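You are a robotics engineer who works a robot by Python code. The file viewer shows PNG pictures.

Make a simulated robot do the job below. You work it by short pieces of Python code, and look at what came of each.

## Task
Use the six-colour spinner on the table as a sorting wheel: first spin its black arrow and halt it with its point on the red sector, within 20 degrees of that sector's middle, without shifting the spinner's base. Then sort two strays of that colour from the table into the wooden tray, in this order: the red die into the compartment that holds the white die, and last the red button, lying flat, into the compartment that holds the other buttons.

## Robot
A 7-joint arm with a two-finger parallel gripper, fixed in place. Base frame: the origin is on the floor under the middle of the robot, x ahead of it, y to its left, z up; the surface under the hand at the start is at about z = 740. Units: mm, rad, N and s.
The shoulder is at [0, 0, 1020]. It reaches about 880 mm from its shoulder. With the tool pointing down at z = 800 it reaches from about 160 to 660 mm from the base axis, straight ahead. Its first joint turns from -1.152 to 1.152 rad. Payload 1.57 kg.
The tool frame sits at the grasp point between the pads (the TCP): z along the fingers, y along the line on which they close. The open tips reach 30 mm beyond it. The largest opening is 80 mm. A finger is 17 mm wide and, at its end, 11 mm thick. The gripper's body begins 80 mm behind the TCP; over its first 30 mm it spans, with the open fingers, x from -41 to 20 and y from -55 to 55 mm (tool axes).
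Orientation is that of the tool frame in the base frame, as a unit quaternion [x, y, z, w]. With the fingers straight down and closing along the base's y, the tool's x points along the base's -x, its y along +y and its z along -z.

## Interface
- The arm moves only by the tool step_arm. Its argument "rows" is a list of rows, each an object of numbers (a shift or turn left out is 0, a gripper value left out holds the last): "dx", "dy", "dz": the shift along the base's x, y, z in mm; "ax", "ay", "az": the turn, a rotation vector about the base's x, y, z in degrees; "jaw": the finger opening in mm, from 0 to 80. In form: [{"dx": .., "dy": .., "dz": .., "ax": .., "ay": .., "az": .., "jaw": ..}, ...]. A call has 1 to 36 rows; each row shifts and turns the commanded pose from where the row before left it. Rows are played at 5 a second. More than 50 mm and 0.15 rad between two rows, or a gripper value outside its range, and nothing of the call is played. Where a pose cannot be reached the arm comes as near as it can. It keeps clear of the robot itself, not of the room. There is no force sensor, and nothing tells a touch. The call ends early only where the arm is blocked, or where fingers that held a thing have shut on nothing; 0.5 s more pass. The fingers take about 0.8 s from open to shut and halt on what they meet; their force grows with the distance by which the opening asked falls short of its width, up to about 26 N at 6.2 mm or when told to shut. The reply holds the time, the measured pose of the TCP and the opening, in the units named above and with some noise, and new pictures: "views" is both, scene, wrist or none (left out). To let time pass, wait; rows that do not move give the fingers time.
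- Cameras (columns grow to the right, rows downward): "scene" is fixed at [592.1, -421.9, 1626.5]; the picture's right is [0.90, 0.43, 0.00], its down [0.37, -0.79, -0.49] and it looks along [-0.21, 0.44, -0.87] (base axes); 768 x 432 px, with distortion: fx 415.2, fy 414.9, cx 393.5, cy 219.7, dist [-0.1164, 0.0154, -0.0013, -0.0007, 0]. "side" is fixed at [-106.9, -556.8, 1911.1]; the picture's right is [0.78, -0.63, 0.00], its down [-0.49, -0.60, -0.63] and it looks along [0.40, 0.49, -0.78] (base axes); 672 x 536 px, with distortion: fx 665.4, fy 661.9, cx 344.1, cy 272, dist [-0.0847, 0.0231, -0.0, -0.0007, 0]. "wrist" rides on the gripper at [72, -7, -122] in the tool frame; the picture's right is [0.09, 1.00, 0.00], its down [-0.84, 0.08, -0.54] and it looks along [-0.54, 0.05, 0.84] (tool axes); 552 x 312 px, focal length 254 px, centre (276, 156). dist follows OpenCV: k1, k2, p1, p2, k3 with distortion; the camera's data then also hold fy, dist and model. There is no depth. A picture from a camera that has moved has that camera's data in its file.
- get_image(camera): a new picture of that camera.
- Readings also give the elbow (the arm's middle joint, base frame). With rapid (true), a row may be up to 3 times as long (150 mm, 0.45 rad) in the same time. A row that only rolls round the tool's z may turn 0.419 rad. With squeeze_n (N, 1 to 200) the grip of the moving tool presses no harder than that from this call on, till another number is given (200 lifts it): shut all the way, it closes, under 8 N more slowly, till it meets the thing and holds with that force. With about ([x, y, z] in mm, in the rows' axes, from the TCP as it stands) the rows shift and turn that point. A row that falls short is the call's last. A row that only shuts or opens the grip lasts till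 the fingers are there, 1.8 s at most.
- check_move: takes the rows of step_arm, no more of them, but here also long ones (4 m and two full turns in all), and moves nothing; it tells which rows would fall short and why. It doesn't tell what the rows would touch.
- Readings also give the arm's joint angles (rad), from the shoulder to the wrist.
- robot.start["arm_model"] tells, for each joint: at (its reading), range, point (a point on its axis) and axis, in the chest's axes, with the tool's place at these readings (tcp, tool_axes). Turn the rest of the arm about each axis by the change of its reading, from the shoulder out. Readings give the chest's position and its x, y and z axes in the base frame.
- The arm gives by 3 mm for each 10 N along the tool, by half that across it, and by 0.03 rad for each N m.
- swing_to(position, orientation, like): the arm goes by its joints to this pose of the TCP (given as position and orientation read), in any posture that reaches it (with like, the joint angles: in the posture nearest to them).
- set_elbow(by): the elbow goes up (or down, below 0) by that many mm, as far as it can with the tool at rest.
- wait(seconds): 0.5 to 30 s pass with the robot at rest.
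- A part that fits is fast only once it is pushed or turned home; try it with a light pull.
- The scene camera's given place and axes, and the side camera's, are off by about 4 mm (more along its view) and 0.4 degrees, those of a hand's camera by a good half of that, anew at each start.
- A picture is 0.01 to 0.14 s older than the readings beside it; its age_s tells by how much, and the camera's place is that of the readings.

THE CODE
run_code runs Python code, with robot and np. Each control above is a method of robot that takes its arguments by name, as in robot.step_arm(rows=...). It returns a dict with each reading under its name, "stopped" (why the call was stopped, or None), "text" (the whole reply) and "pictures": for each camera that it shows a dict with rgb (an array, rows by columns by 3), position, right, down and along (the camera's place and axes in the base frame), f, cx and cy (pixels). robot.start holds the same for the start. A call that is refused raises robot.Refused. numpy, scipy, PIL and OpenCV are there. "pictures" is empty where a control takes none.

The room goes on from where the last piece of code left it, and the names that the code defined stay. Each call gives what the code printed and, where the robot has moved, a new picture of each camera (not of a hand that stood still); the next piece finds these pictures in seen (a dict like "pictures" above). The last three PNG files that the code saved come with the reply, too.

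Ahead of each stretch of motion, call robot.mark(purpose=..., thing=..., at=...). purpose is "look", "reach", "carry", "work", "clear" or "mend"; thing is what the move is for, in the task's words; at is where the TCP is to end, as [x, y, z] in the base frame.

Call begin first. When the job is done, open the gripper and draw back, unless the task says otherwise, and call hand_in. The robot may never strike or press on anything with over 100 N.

Request:
begin()

```text
The code runs in /workdir/runs/start0.
time: 0.0
position: [312.9, 250.8, 1042.5]
orientation: [0.0, 1.0, 0.0, 0.0]
grip_width: 80.2
joint angles: [-0.675, 0.162, 0.227, 1.625, 0.0, 1.127, 0.675]
elbow: [100.0, 81.1, 1362.1]
chest position: [-0.7, -0.7, 1020.3]
chest axes: [[1.0, 0.0, 0.0], [0.0, 1.0, 0.0], [0.0, 0.0, 1.0]]
at 0 s; pictures: scene, wrist, side
```

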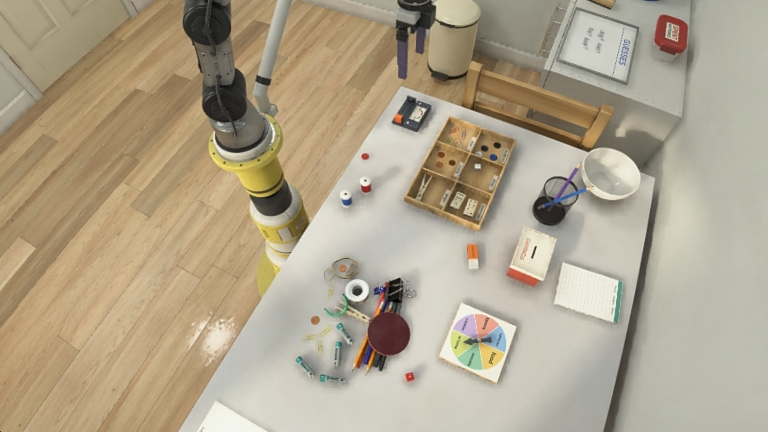

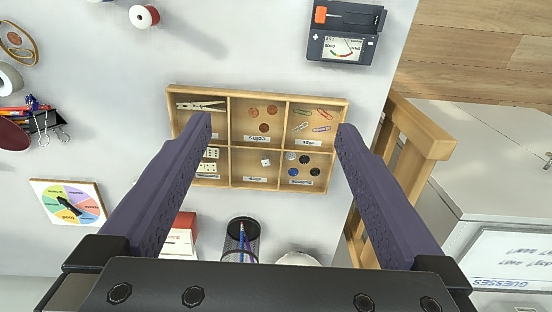

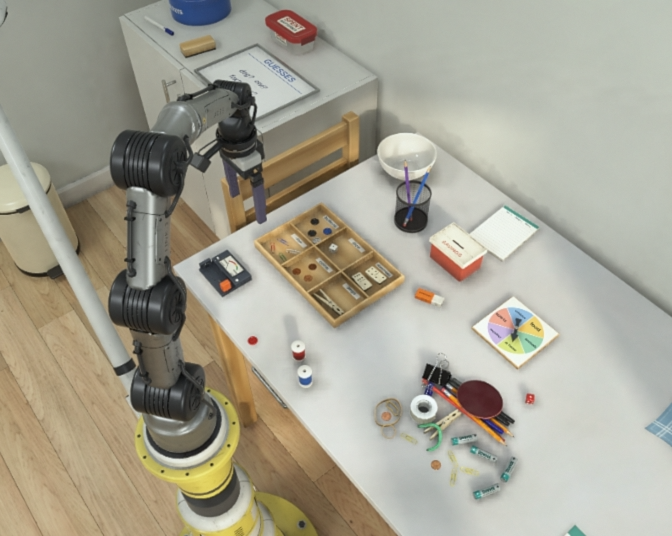

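```python
import cv2, json
from PIL import Image
print(robot.start.keys())
print(robot.start['arm_model'])
P=robot.start['pictures']
for k,v in P.items():
    print(k,{a:(b if a!='rgb' else b.shape) for a,b in v.items()})
def crop(p,x0,y0,x1,y1,s,name):
    im=p['rgb'] if isinstance(p,dict) else p
    c=cv2.resize(np.ascontiguousarray(im[y0:y1,x0:x1]),None,fx=s,fy=s,interpolation=cv2.INTER_CUBIC)
    Image.fromarray(c).save(name)
crop(P['scene'],390,280,540,400,7,'a.png')
crop(P['side'],460,280,580,420,7,'b.png')
crop(P['wrist'],150,70,370,210,5,'c.png')
```

```text
dict_keys(['stopped', 'text', 'time', 'position', 'orientation', 'grip_width', 'joint angles', 'elbow', 'chest position', 'chest axes', 'pictures', 'arm_model'])
{'at': [-0.67632, 0.16162, 0.22742, 1.6249, 0.0, 1.12766, 0.67632], 'range': [[-1.11701, 1.11701], [-1.46608, 2.05949], [-0.45379, 1.65806], [0.03491, 2.56563], [-2.86234, 2.86234], [-2.00713, 2.00713], [-3.00197, 3.00197]], 'point': [[0.0, 0.0, -118.0], [0.0, 0.0, 0.0], [23.2, 18.6, 182.4], [98.5, 79.1, 342.5], [173.6, 139.3, 328.6], [312.7, 251.0, 243.9], [312.7, 251.0, 177.9]], 'axis': [[0.0, 0.0, -1.0], [-0.6259, 0.7799, 0.0], [-0.6259, 0.7799, 0.0], [-0.6259, 0.7799, 0.0], [0.7046, 0.5655, -0.4288], [-0.6259, 0.7799, -0.0001], [0.0001, 0.0, -1.0]], 'slides': [False, False, False, False, False, False, False], 'tcp': [312.7, 251.0, 22.9], 'tool_axes': [[-1.0, -0.0001, -0.0001], [-0.0001, 1.0, 0.0], [0.0001, 0.0, -1.0]]}
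scene {'position': array([ 592.1, -421.9, 1626.5]), 'right': array([0.9043, 0.427 , 0.    ]), 'down': array([ 0.3733, -0.7907, -0.4852]), 'along': array([-0.2072,  0.4388, -0.8744]), 'f': 415.2, 'cx': 393.5, 'cy': 219.7, 'fy': 414.9, 'dist': array([-0.1164,  0.0154, -0.0013, -0.0007,  0.    ]), 'model': 'radial', 'age_s': 0.118, 'rgb': (432, 768, 3)}
wrist {'position': array([ 241.3,  244.5, 1163.7]), 'right': array([-9.340e-02,  9.956e-01, -2.000e-04]), 'down': array([0.837 , 0.0786, 0.5416]), 'along': array([ 0.5393,  0.0503, -0.8406]), 'f': 253.5, 'cx': 276.0, 'cy': 156.0, 'age_s': 0.114, 'rgb': (312, 552, 3)}
side {'position': array([-106.9, -556.8, 1911.1]), 'right': array([ 0.7765, -0.6301,  0.    ]), 'down': array([-0.4888, -0.6023, -0.6312]), 'along': array([ 0.3977,  0.4901, -0.7756]), 'f': 665.4, 'cx': 344.1, 'cy': 272.0, 'fy': 661.9, 'dist': array([-0.0847,  0.0231, -0.    , -0.0007,  0.    ]), 'model': 'radial', 'age_s': 0.105, 'rgb': (536, 672, 3)}
at 0 s; pictures: a.png, b.png, c.png
```

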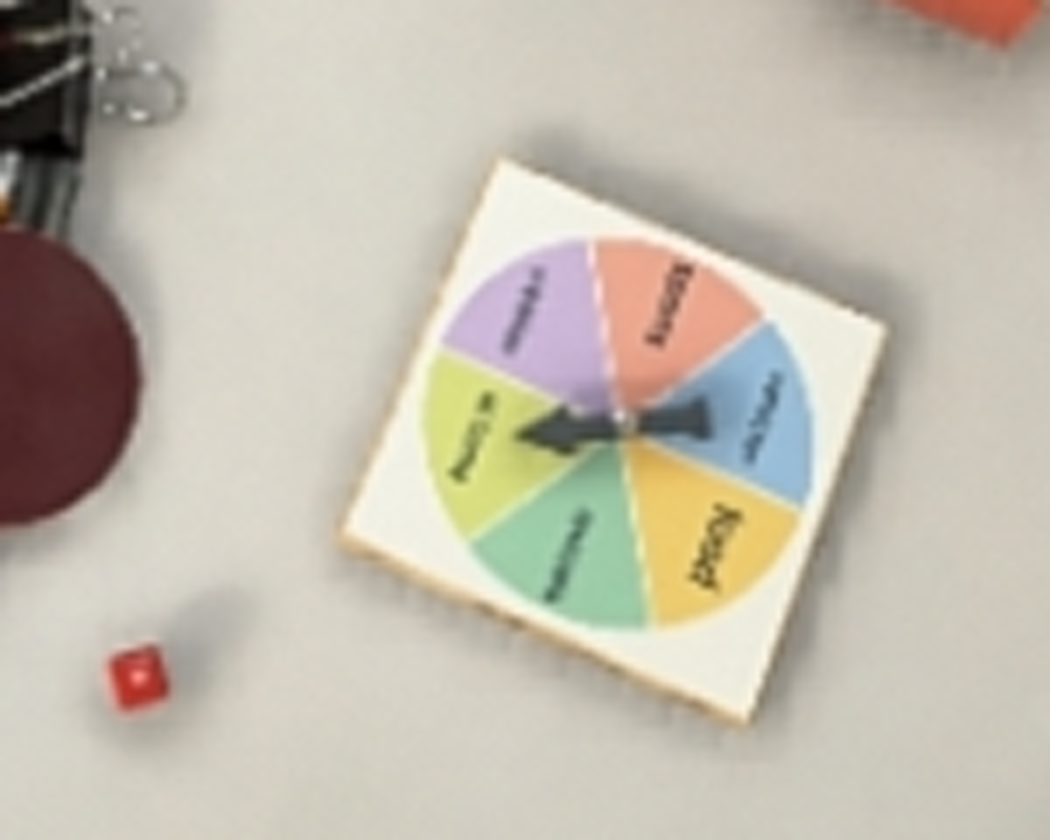

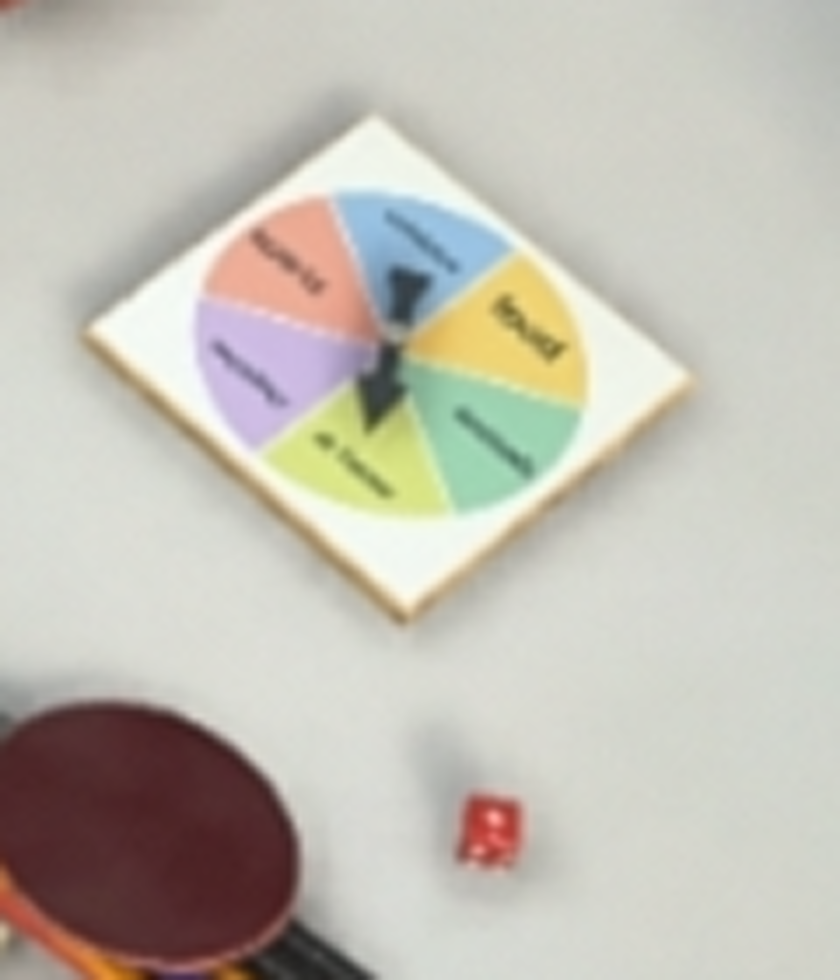

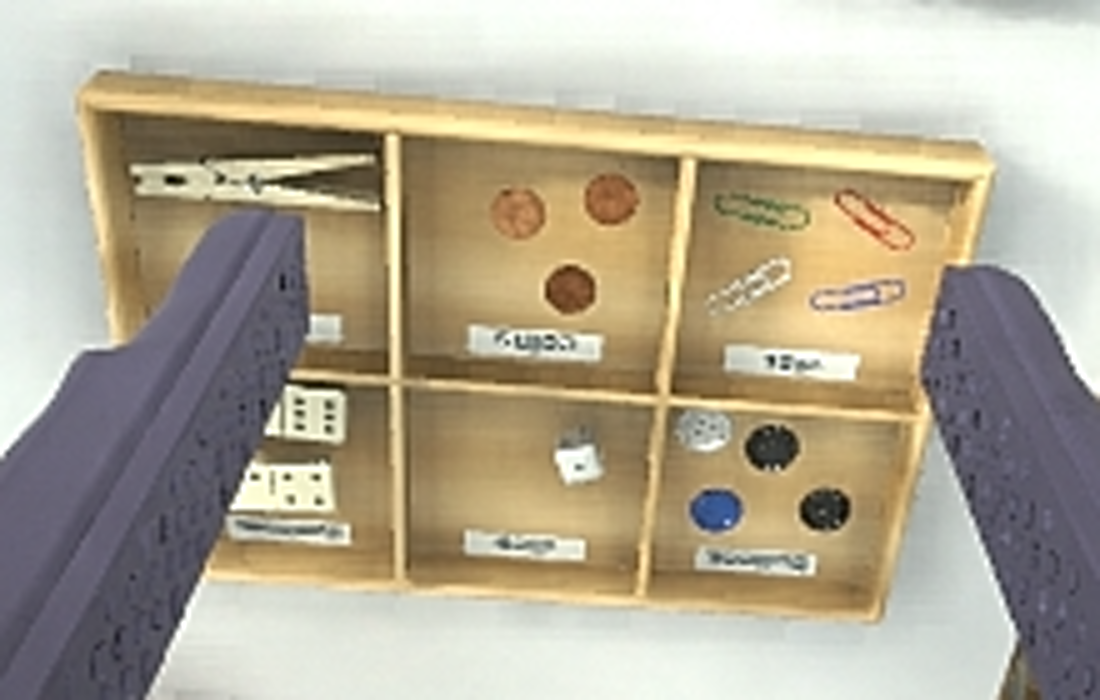

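```python
def avg(cam,n=8):
    ims=[]
    for i in range(n):
        p=robot.get_image(camera=cam)['pictures'][cam]
        ims.append(p['rgb'].astype(float))
    p=dict(p); p['rgb']=np.clip(np.mean(ims,0)+.5,0,255).astype(np.uint8)
    return p
S0=avg('scene');D0=avg('side');W0=avg('wrist')
crop(S0,330,90,530,240,6,'a.png')
crop(D0,230,190,420,400,5,'b.png')
crop(W0,10,160,130,240,8,'c.png')
```

```text
at 0 s; pictures: a.png, b.png, c.png
```

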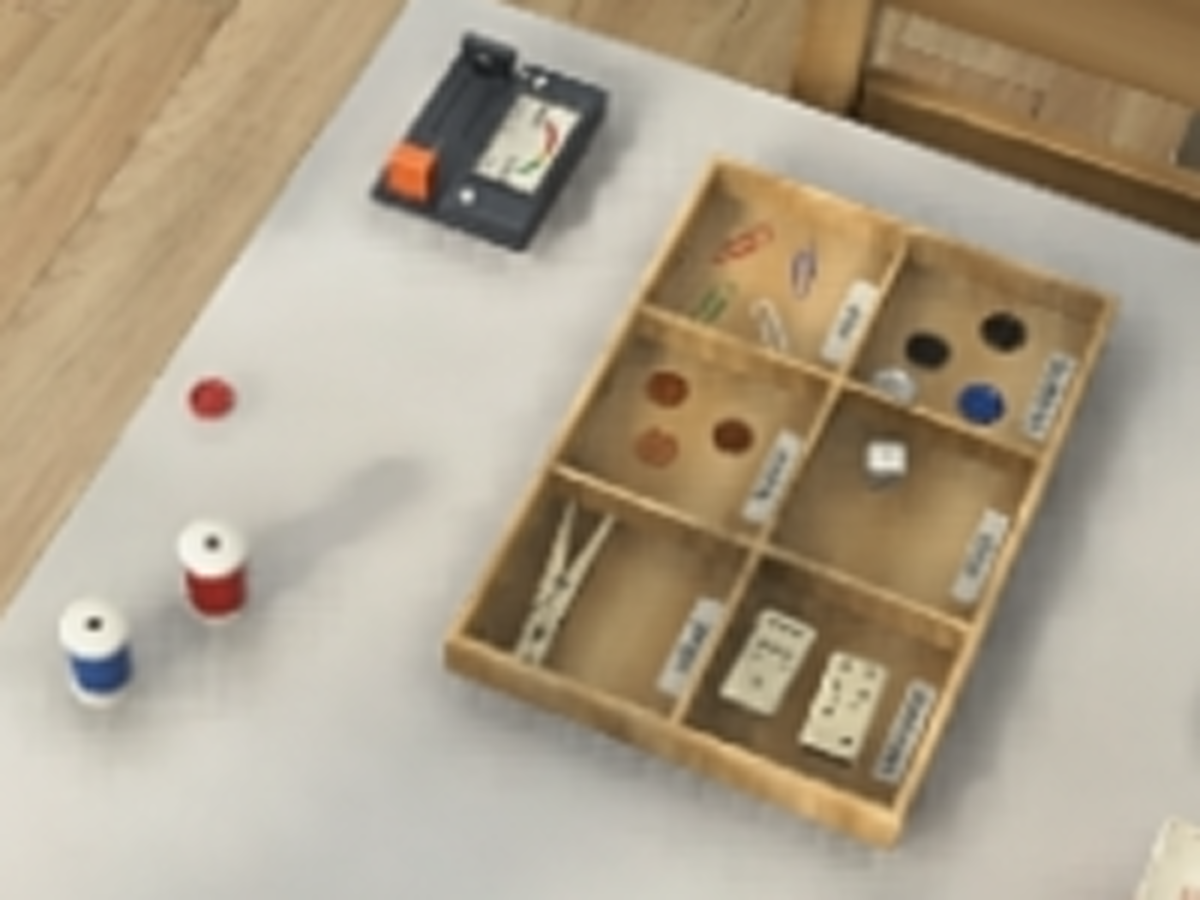

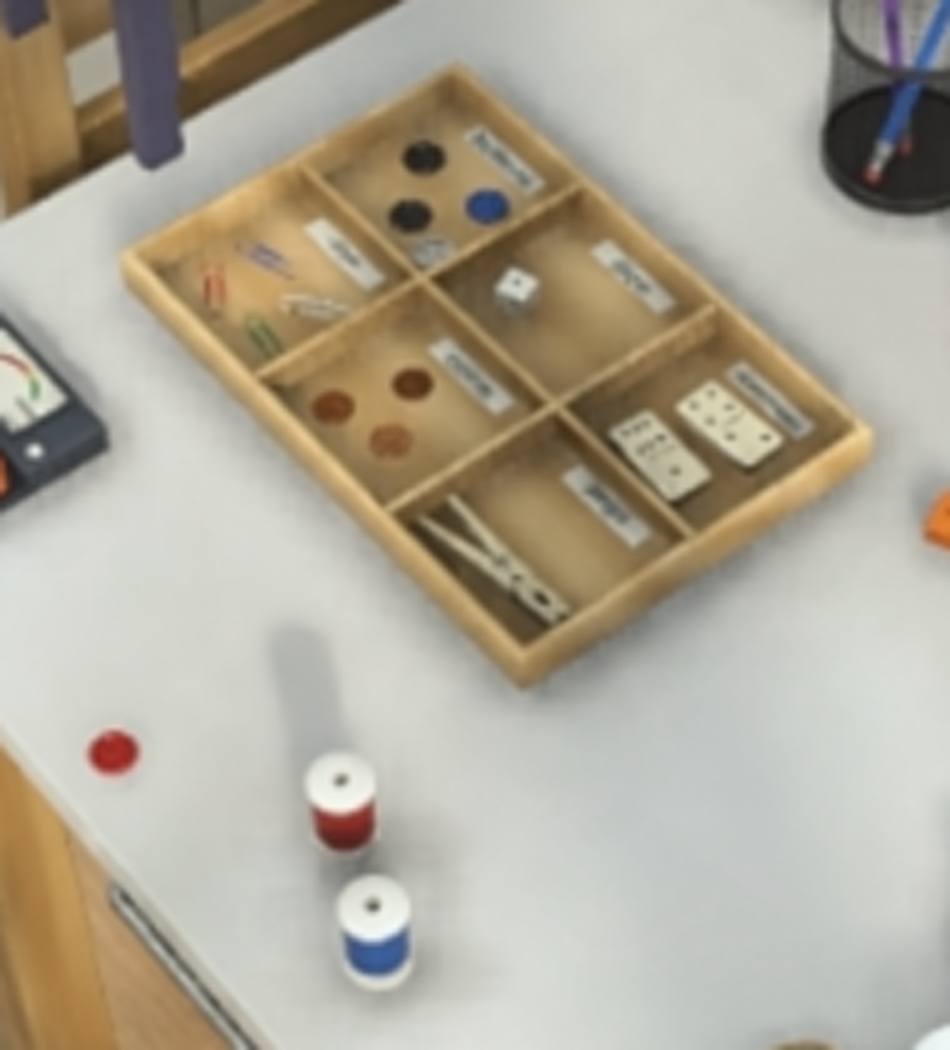

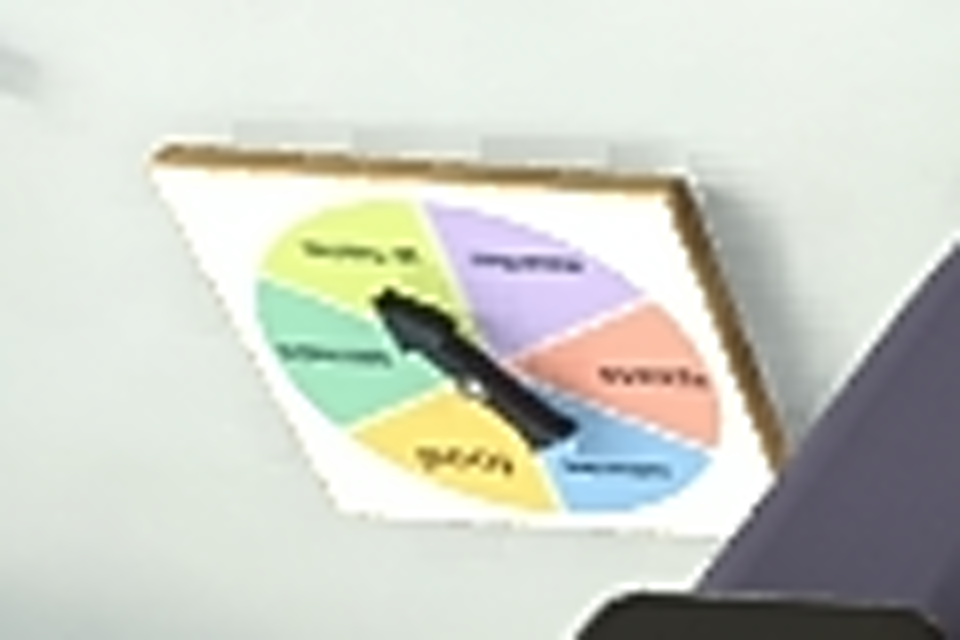

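```python
from scipy.spatial.transform import Rotation as Rot
from scipy.optimize import least_squares
def Kd(p):
    K=np.array([[p['f'],0,p['cx']],[0,p.get('fy',p['f']),p['cy']],[0,0,1.]])
    d=np.array(p.get('dist',np.zeros(5)),float)
    return K,d
def Rm(p): return np.array([p['right'],p['down'],p['along']],float)
def ray(p,uv):
    K,d=Kd(p)
    n=cv2.undistortPointsIter(np.array([[uv]],float),K,d,None,None,(3,50,1e-9))[0,0]
    r=Rm(p).T@np.array([n[0],n[1],1]); return np.array(p['position'],float),r/np.linalg.norm(r)
def proj(p,X):
    K,d=Kd(p); X=np.atleast_2d(np.array(X,float))
    c=(X-p['position'])@Rm(p).T
    return cv2.projectPoints(c,np.zeros(3),np.zeros(3),K,d)[0][:,0]
def onz(p,uv,z):
    o,r=ray(p,uv); return o+r*(z-o[2])/r[2]
def tri(obs):
    A=np.zeros((3,3));b=np.zeros(3)
    for p,uv in obs:
        o,r=ray(p,uv);M=np.eye(3)-np.outer(r,r);A+=M;b+=M@o
    X=np.linalg.solve(A,b)
    return X,[np.round(proj(p,X)[0]-uv,1) for p,uv in obs]
def cu(x0,y0,s): return lambda u,v:np.array([x0+(u+.5)/s-.5,y0+(v+.5)/s-.5])
s1=cu(390,280,7);d1=cu(460,280,7);w1=cu(150,70,5);s2=cu(330,90,6);d2=cu(230,190,5);w2=cu(10,160,8)
pts={
'spA':dict(S=s1(502,157),D=d1(83,332),W=w2(668,195)),
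'spB':dict(S=s1(888,328),D=d1(375,113)),
'spC':dict(S=s1(748,718),D=d1(695,376),W=w2(340,515)),
'spD':dict(S=s1(340,536),D=d1(405,613),W=w2(152,165)),
'pin':dict(S=s1(626,422),D=d1(396,332),W=w2(470,388)),
'tip':dict(S=s1(513,436),D=d1(369,435),W=w2(372,300)),
'rp':dict(S=s1(591,240),D=d1(198,298),W=w2(652,298)),
'rb':dict(S=s1(767,319),D=d1(331,194),W=w2(716,450)),
'by':dict(S=s1(803,511),D=d1(520,250),W=w2(562,512)),
'yg':dict(S=s1(652,629),D=d1(586,406),W=w2(347,432)),
'gl':dict(S=s1(470,541),D=d1(455,514),W=w2(259,276)),
'lp':dict(S=s1(438,349),D=d1(260,455),W=w2(421,201)),
'die':dict(S=s1(139,677),D=d1(495,818)),
'btn':dict(S=s2(212,398),D=d2(113,752)),
'spoolR':dict(S=s2(212,543),D=d2(341,780),W=np.array([139.5,17.5])),
'spoolB':dict(S=s2(94,624),D=d2(373,905)),
't1':dict(S=s2(447,640),D=d2(524,660),W=w1(80,98)),
't2':dict(S=s2(718,153),D=d2(122,258),W=w1(992,168)),
't3':dict(S=s2(1120,298),D=d2(456,63),W=w1(882,620)),
't4':dict(S=s2(900,818),D=d2(873,430)),
'x1':dict(S=s2(757,545),D=d2(555,405),W=w1(396,381)),
'x2':dict(S=s2(838,380),D=d2(422,278),W=w1(664,401)),
'wdie':dict(S=s2(887,456),D=d2(516,283),W=w1(580,466)),
'bblue':dict(S=s2(981,403),D=d2(487,206),W=w1(716,510)),
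'bk1':dict(S=s2(927,350),D=d2(410,215),W=w1(772,447)),
'bk2':dict(S=s2(1003,331),D=d2(423,157),W=w1(825,509)),
'c1':dict(S=s2(667,388),D=d2(333,407),W=w1(611,199)),
'c2':dict(S=s2(656,448),D=d2(390,440),W=w1(518,213)),
'c3':dict(S=s2(733,436),D=d2(412,383),W=w1(570,289)),
}
cams=dict(S=S0,D=D0,W=W0)
np.set_printoptions(precision=1,suppress=True,linewidth=160)
for k,o in pts.items():
    X,r=tri([(cams[c],uv) for c,uv in o.items()]); print(k,X,r)
```

```text
spA [ 607.9 -105.9  748.2] [array([0.2, 0.6]), array([ 0.3, -2. ]), array([-0.5, -2. ])]
spB [ 735.7 -107.8  748.8] [array([-0.2,  0.6]), array([-0.4, -0.5])]
spC [ 737.1 -235.3  750.8] [array([1.1, 1. ]), array([-0.7, -1.9]), array([-1.1, -2. ])]
spD [ 608.2 -235.4  749.1] [array([0.8, 0.8]), array([ 0. , -2.1]), array([-1.1, -2.4])]
pin [ 672.5 -170.7  759.7] [array([0.8, 0.6]), array([-0.2, -1.5]), array([-0.9, -1.7])]
tip [ 643.2 -188.3  756. ] [array([0.6, 0.8]), array([ 0.2, -2.5]), array([-0.9, -2.6])]
rp [ 643.2 -119.7  749.7] [array([0.4, 0.7]), array([ 0.1, -2.1]), array([-0.7, -2.1])]
rb [ 702.3 -119.6  749.7] [array([0.9, 0.4]), array([-0.3, -1.3]), array([-0.8, -1.5])]
by [ 731.6 -171.1  750.2] [array([0.9, 0.6]), array([-0.4, -1.5]), array([-0.9, -1.6])]
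yg [ 703.  -221.9  749.9] [array([1.4, 0.7]), array([-0.5, -1.6]), array([-1.3, -2. ])]
gl [ 643.8 -221.7  750.6] [array([0.8, 1.1]), array([-0.4, -2.1]), array([-1. , -2.2])]
lp [ 614.2 -170.9  749.6] [array([1.2, 0.8]), array([-0.4, -1.7]), array([-1.3, -2.2])]
die [ 569.2 -299.8  756.4] [array([-0.3,  1. ]), array([-0.8, -0.7])]
btn [228.7 165.8 737.2] [array([-0.4,  0.9]), array([-0.6, -1.1])]
spoolR [282.2  68.5 783.8] [array([-0.3,  1.1]), array([ 0.6, -1.9]), array([ 0.1, -2.8])]
spoolB [255.3  15.8 779.6] [array([-0.4,  0.9]), array([-0.7, -1.1])]
t1 [384.1  79.8 763.2] [array([0.1, 0.8]), array([ 0.2, -1.7]), array([-0.4, -2.2])]
t2 [383.9 380.2 757.7] [array([-0.8,  1.1]), array([ 0.3, -1.7]), array([ 0.7, -0.8])]
t3 [581.5 380.9 759.7] [array([-0.2,  0.2]), array([ 0.3, -1.1]), array([-0.2, -0.9])]
t4 [579.2  79.5 763.8] [array([-0.5,  1.1]), array([-0.7, -1.1])]
x1 [481.4 179.8 762.6] [array([-0. ,  0.4]), array([ 0.2, -1.4]), array([-0.3, -1.5])]
x2 [482.  278.4 761.2] [array([-0.1,  0.4]), array([ 0.2, -1.3]), array([-0.3, -1.3])]
wdie [514.9 249.7 759.8] [array([-0.2,  0.4]), array([ 0.3, -1.3]), array([-0.2, -1.2])]
bblue [542.  306.8 745.4] [array([-0.3,  0.4]), array([ 0.2, -1.2]), array([-0.1, -0.9])]
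bk1 [510.1 325.2 744.9] [array([-0.3,  0.4]), array([ 0.3, -1. ]), array([ 0. , -0.7])]
bk2 [538.  351.4 745. ] [array([-0.3,  0.3]), array([ 0.3, -1. ]), array([-0. , -0.7])]
c1 [411.8 253.4 744.6] [array([-0.4,  0.6]), array([ 0.4, -1.3]), array([ 0.2, -1.1])]
c2 [419.9 221.  744.9] [array([-0.3,  0.4]), array([ 0.4, -1.1]), array([ 0.1, -1.1])]
c3 [447.9 241.4 745.1] [array([-0.4,  0.4]), array([ 0.5, -1.2]), array([ 0.2, -1. ])]
at 0 s; pictures: none, as the robot has not moved
```

```python
R0=Rot.from_quat([0,1,0,0])
cmd=dict(p=np.array([312.7,251.0,1042.9]),R=R0)
def ori(yaw,tilt=0,az=None):
    # yaw about base z (deg); fingers lean by tilt toward azimuth az
    if az is None: az=yaw
    a=np.radians(az); ax=np.array([np.sin(a),-np.cos(a),0])
    return Rot.from_rotvec(ax*np.radians(tilt))*Rot.from_euler('z',yaw,degrees=True)*R0
def row(p0,Ra,p1,Rb,jaw=None):
    d=p1-p0; a=(Rb*Ra.inv()).as_rotvec(degrees=True)
    r=dict(dx=float(d[0]),dy=float(d[1]),dz=float(d[2]),ax=float(a[0]),ay=float(a[1]),az=float(a[2]))
    if jaw is not None: r['jaw']=float(jaw)
    return r
def tcp_of(tip,R,L=30): return np.array(tip,float)-R.apply([0,0,L])
print(ori(-15,10).as_matrix().round(2))
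for tip,yaw,tl in [([668,-205,752],-15,8),([668,-205,752],-15,10),([668,-205,752],-15,13),([658,-149,752],-15,4),([658,-149,752],-15,7),([569,-300,743],-28,0),([229,166,741],0,0)]:
    R=ori(yaw,tl)
    r=robot.check_move(rows=[row(cmd['p'],cmd['R'],tcp_of(tip,R),R)])
    print(tip,yaw,tl,r['text'])
crop(D0,180,70,300,240,6,'a.png')
crop(S0,370,0,460,90,8,'b.png')
crop(S0,455,320,505,360,20,'c.png')
```

```text
[[-0.9  0.3  0.2]
 [ 0.2  1.  -0. ]
 [-0.2  0.  -1. ]]
[668, -205, 752] -15 8 every row is in reach
[668, -205, 752] -15 10 every row is in reach
[668, -205, 752] -15 13 every row is in reach
[658, -149, 752] -15 4 every row is in reach
[658, -149, 752] -15 7 every row is in reach
[569, -300, 743] -28 0 every row is in reach
[229, 166, 741] 0 0 every row is in reach
at 0 s; pictures: scene, wrist, side, a.png, b.png, c.png
```

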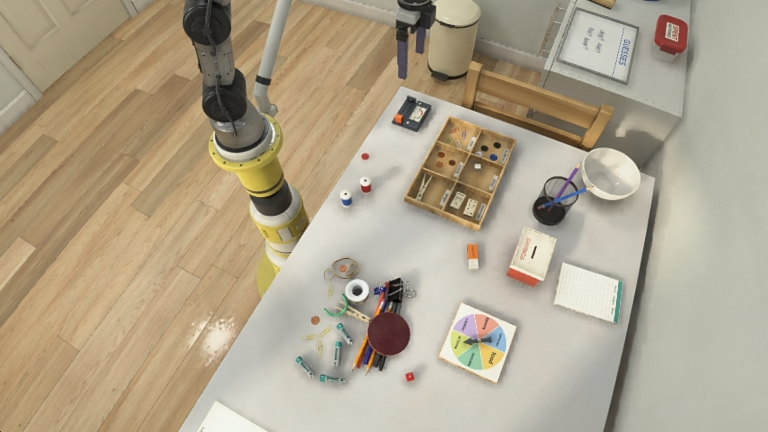

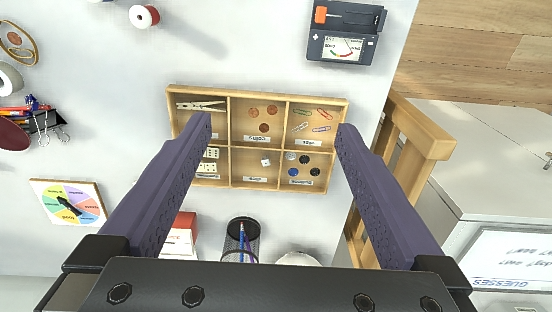

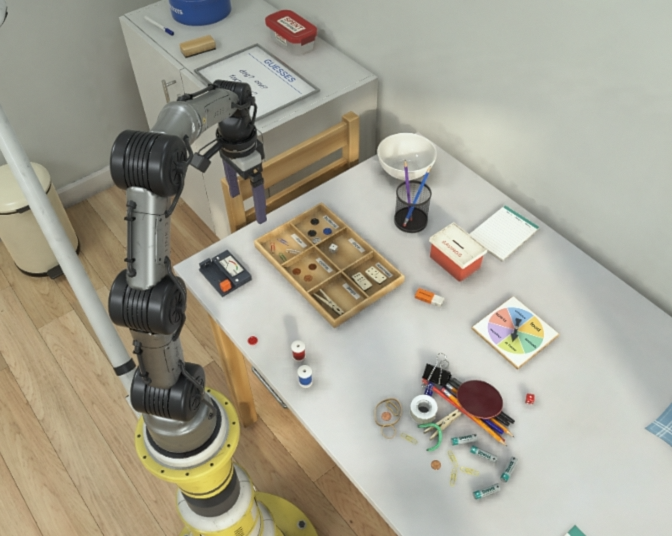

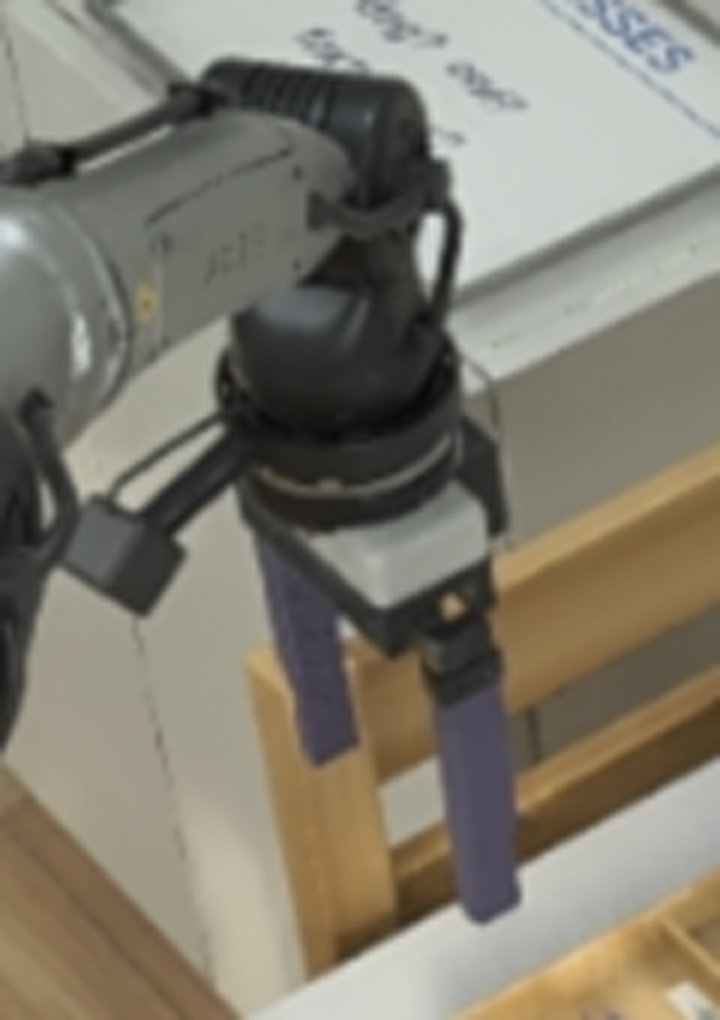

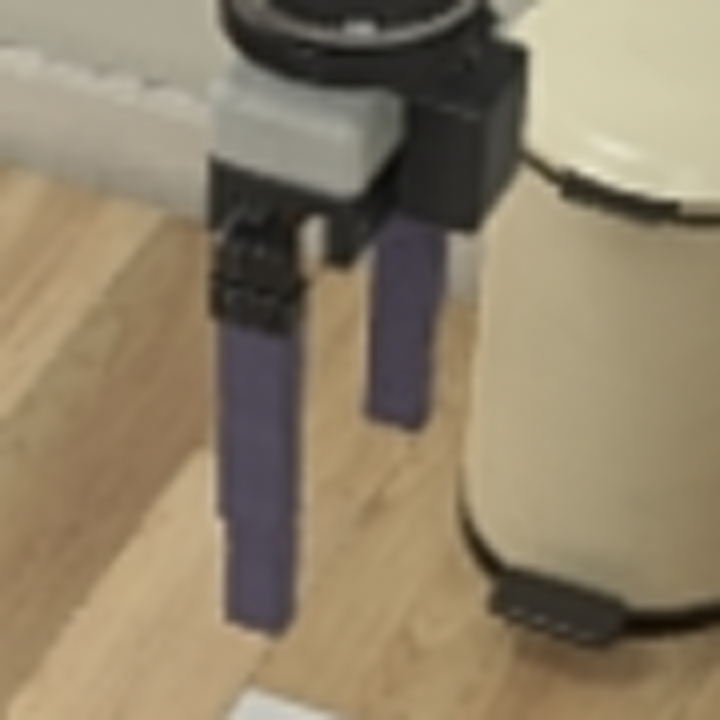

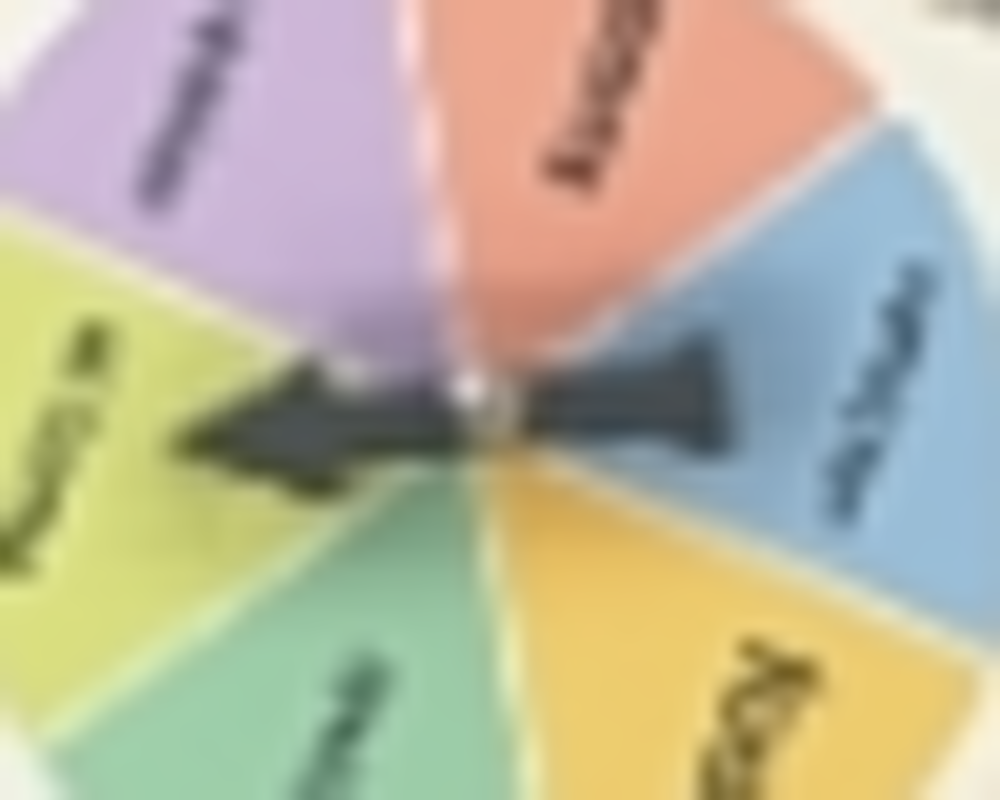

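```python
def finger_lines(p,R,jaw,L=30,w=8.5,t=11):
    out=[]
    for s in (-1,1):
        c=np.array([[w,s*jaw/2,L],[-w,s*jaw/2,L],[-w,s*(jaw/2+t),L],[w,s*(jaw/2+t),L],[w,s*jaw/2,L],[w,s*jaw/2,0]])
        out.append(R.apply(c)+p)
    return out
def cropo(p,x0,y0,x1,y1,s,name,lines=(),dots=(),gamma=1):
    im=p['rgb']
    if gamma!=1: im=(255*(im/255.)**gamma).astype(np.uint8)
    c=cv2.resize(np.ascontiguousarray(im[y0:y1,x0:x1]),None,fx=s,fy=s,interpolation=cv2.INTER_CUBIC)
    f=lambda uv:((uv-[x0,y0]+.5)*s-.5)
    for l in lines:
        cv2.polylines(c,[np.round(f(proj(p,l))).astype(np.int32)],False,(0,255,0),1,cv2.LINE_AA)
    for d in dots:
        cv2.drawMarker(c,tuple(int(v) for v in np.round(f(proj(p,d))[0])),(255,0,255),cv2.MARKER_CROSS,12,1)
    if name: Image.fromarray(c).save(name)
    return c
fl=finger_lines(cmd['p'],R0,80)
cropo(D0,210,160,290,240,10,'a.png',fl)
cropo(S0,385,35,440,90,14,'b.png',fl)
cropo(W0,160,90,390,190,5,'c.png',fl)
```

```text
at 0 s; pictures: a.png, b.png, c.png
```

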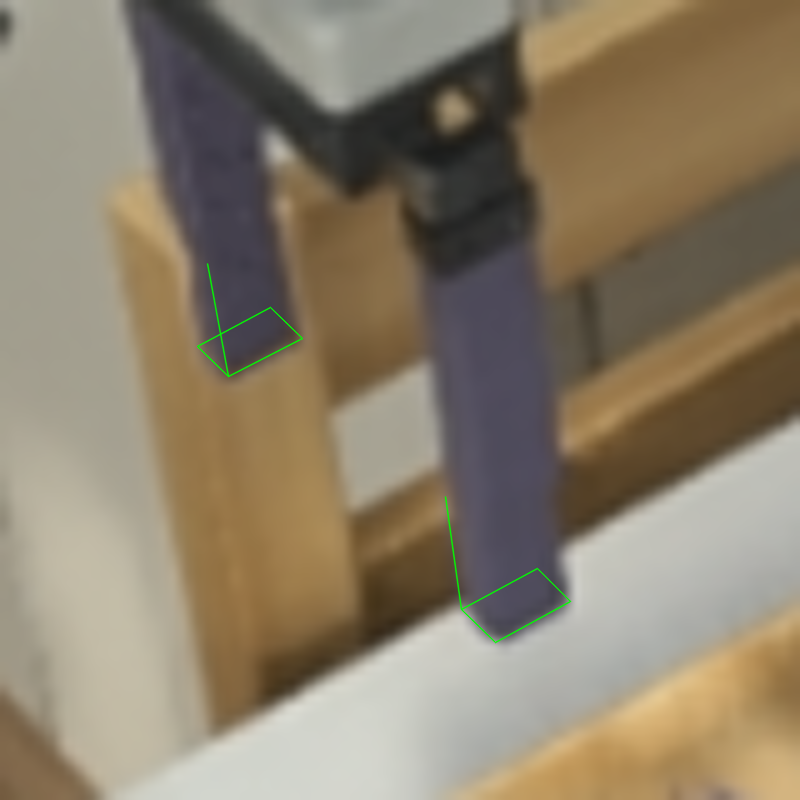

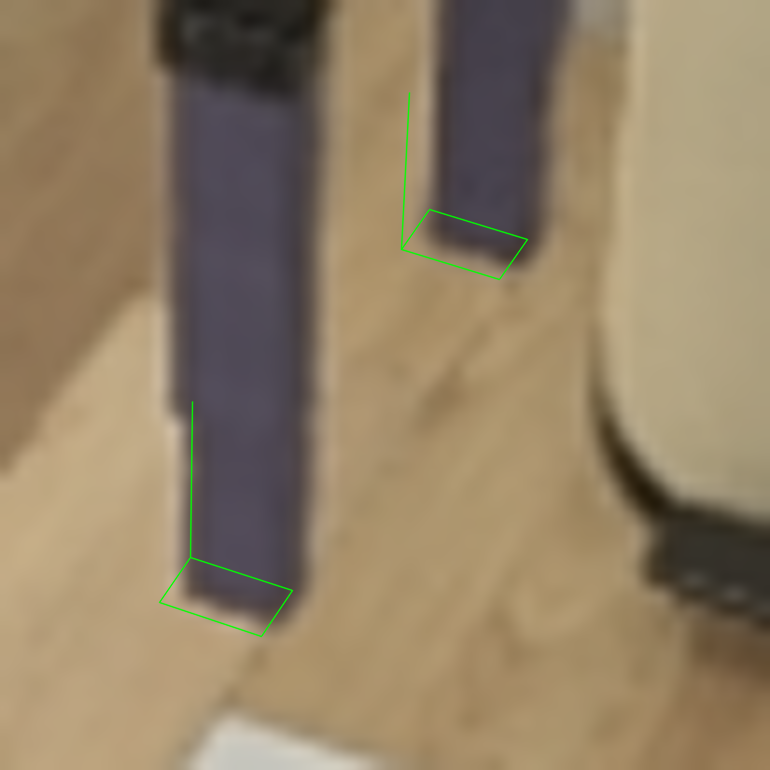

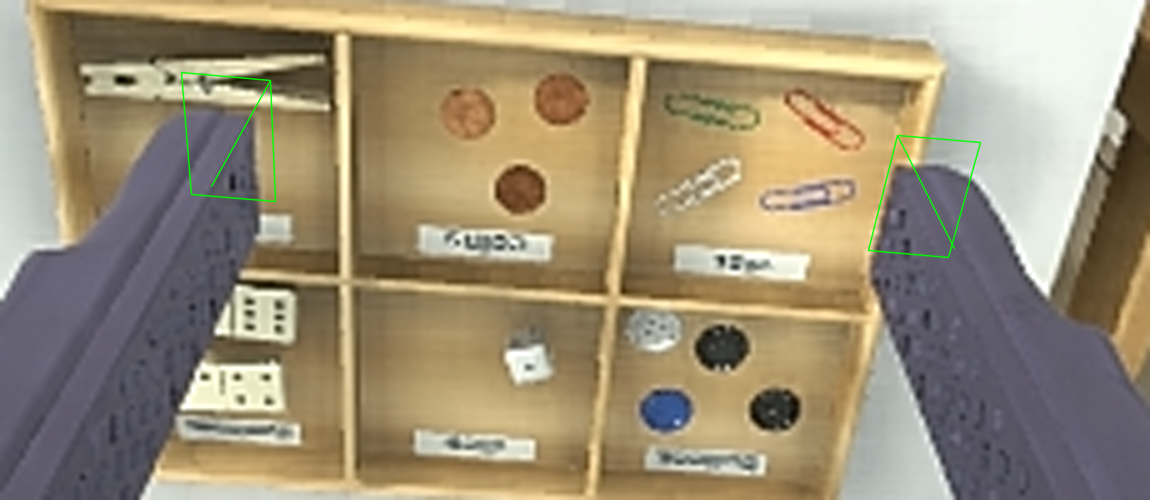

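```python
from scipy.spatial.transform import Slerp
def prof(n,ramp=0.3):
    t=(np.arange(1000)+.5)/1000
    v=np.minimum(1,np.minimum(t,1-t)/ramp); v=np.sin(v*np.pi/2)
    s=np.r_[0,np.cumsum(v)];s/=s[-1]
    return np.interp(np.arange(1,n+1)/n,np.linspace(0,1,1001),s)
def bez(P,u):
    P=[np.array(p,float) for p in P]
    while len(P)>1: P=[a*(1-u)+b*u for a,b in zip(P[:-1],P[1:])]
    return P[0]
def plan(p1,R1,ctrl=(),jaw=None,jaw_rng=(0.2,0.7),step=40,astep=7,n=None,rot_rng=(0,1)):
    P=[cmd['p']]+list(ctrl)+[p1]
    us=np.linspace(0,1,400);C=np.array([bez(P,u) for u in us])
    s=np.r_[0,np.cumsum(np.linalg.norm(np.diff(C,axis=0),axis=1))];L=s[-1]
    ang=np.degrees((R1*cmd['R'].inv()).magnitude())
    if n is None: n=max(2,int(np.ceil(1.28*max(L/step,ang/astep/(rot_rng[1]-rot_rng[0])))))
    sl=Slerp([0,1],Rot.concatenate([cmd['R'],R1]))
    out=[]
    for f in prof(n):
        p=np.array([np.interp(f*L,s,C[:,i]) for i in range(3)])
        j=None
        if jaw is not None:
            g=np.clip((f-jaw_rng[0])/(jaw_rng[1]-jaw_rng[0]),0,1); j=cmd['jaw']*(1-g)+jaw*g
        out.append((p,sl(np.clip((f-rot_rng[0])/(rot_rng[1]-rot_rng[0]),0,1)),j))
    return out
def rows_of(path):
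    rows=[];p,R=cmd['p'],cmd['R']
    for q,Q,j in path:
        rows.append(row(p,R,q,Q,j));p,R=q,Q
    return rows
def go(path,**kw):
    global last
    r=robot.step_arm(rows=rows_of(path),**kw); last=r
    cmd['p'],cmd['R']=path[-1][0],path[-1][1]
    for _,_,j in path:
        if j is not None: cmd['jaw']=j
    print(r['text']); 
    print('stopped',r['stopped'],'cmd',cmd['p'],'err',np.array(r['position'])-cmd['p'],'rot err',(Rot.from_quat(r['orientation'])*cmd['R'].inv()).as_rotvec(degrees=True).round(2).tolist())
    return r
cmd['jaw']=80
Rs=ori(-16,10)
tip=np.array([660,-201,825.])
path=plan(tcp_of(tip,Rs),Rs,ctrl=[[625,-170,990]],jaw=0)
print(len(path),robot.check_move(rows=rows_of(path))['text'])
robot.mark(purpose='reach',thing="spinner's black arrow",at=tcp_of([668,-202,754],Rs).round(1).tolist())
r=go(path)
W1=avg('wrist');S1=avg('scene');D1=avg('side')
crop(W1,200,40,450,190,5,'a.png')
```

```text
20 every row is in reach
time: 4.5
position: [654.2, -199.0, 853.9]
orientation: [0.136, 0.987, -0.013, 0.086]
grip_width: 0.0
joint angles: [0.295, 1.216, 0.031, 0.574, 0.002, 1.145, -0.019]
elbow: [341.0, -106.8, 1115.5]
joints allow a turn about the tool's z of: [2.967, -2.967]
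chest position: [-0.7, -0.7, 1020.3]
chest axes: [[1.0, 0.0, 0.0], [0.0, 1.0, 0.0], [0.0, 0.0, 1.0]]
stopped None cmd [ 655.  -199.6  854.5] err [-0.8  0.6 -0.6] rot err [-0.12, 0.06, 0.3]
at 4 s; pictures: scene, wrist, side, a.png
```

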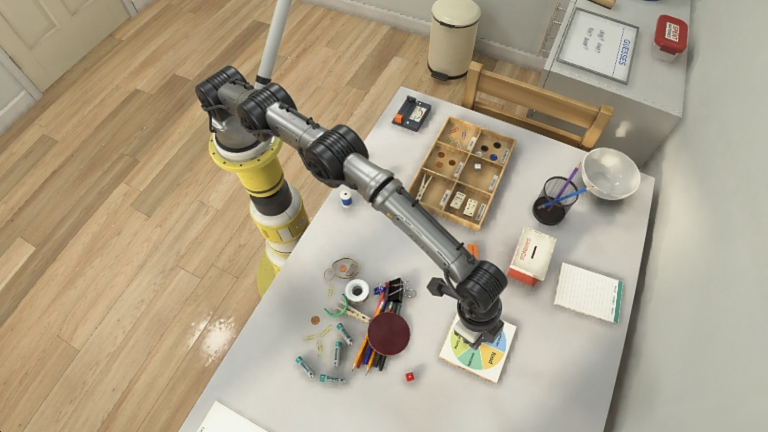

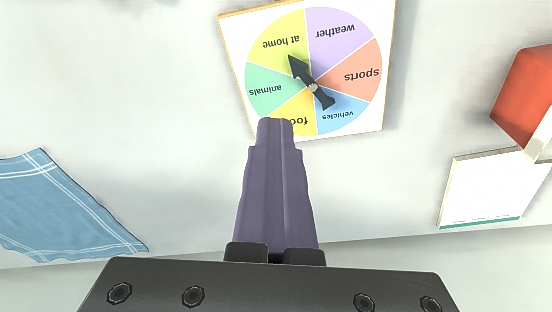

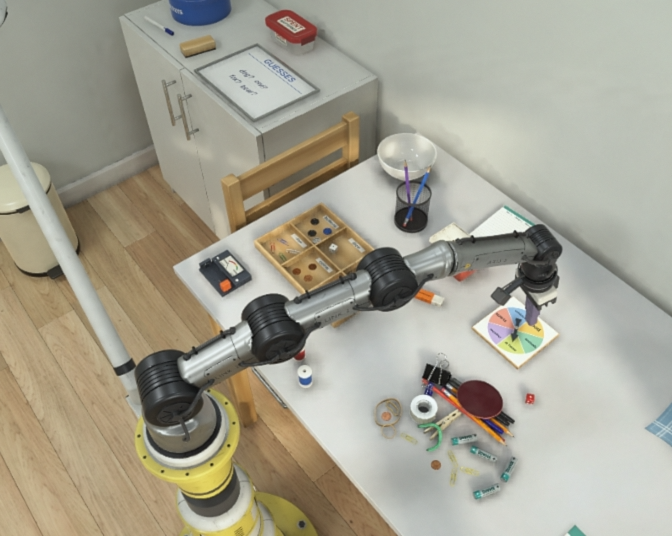

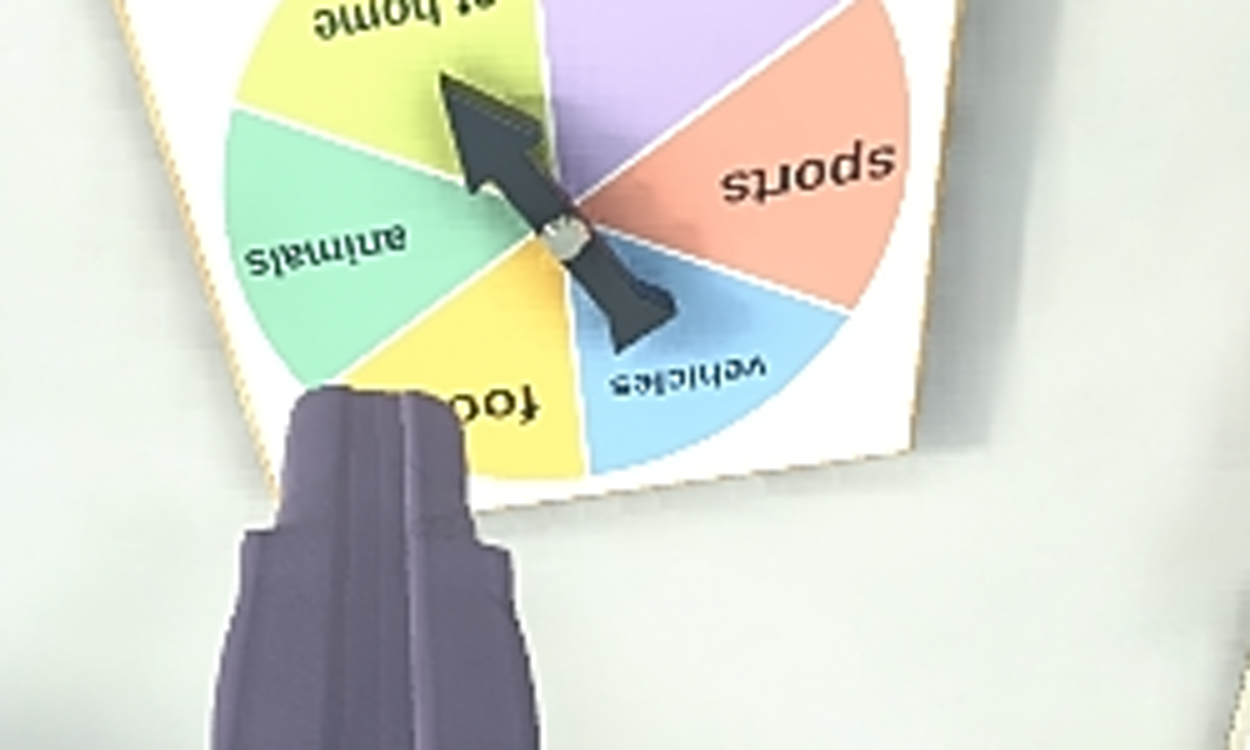

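```python
rr=robot.get_image(camera='wrist');print(rr.keys(), rr['text'])
for i in range(4):
    p=robot.get_image(camera='wrist')['pictures']['wrist'];print(p['position'].tolist(),p['along'].tolist())
pose1=(np.array(r['position']),Rot.from_quat(r['orientation']))
crop(W1,205,0,405,150,6,'a.png')
cropo(D1,490,280,570,360,12,'b.png',finger_lines(*pose1,0))
crop(W1,275,45,350,120,13,'c.png')
```

```text
dict_keys(['stopped', 'text', 'taken', 'pictures']) taken
[564.4, -179.0, 960.0] [0.6652, -0.1362, -0.7341]
[564.4, -179.0, 960.0] [0.6652, -0.1362, -0.7341]
[564.4, -179.0, 960.0] [0.6652, -0.1362, -0.7341]
[564.4, -179.0, 960.0] [0.6652, -0.1362, -0.7341]
at 4 s; pictures: a.png, b.png, c.png
```

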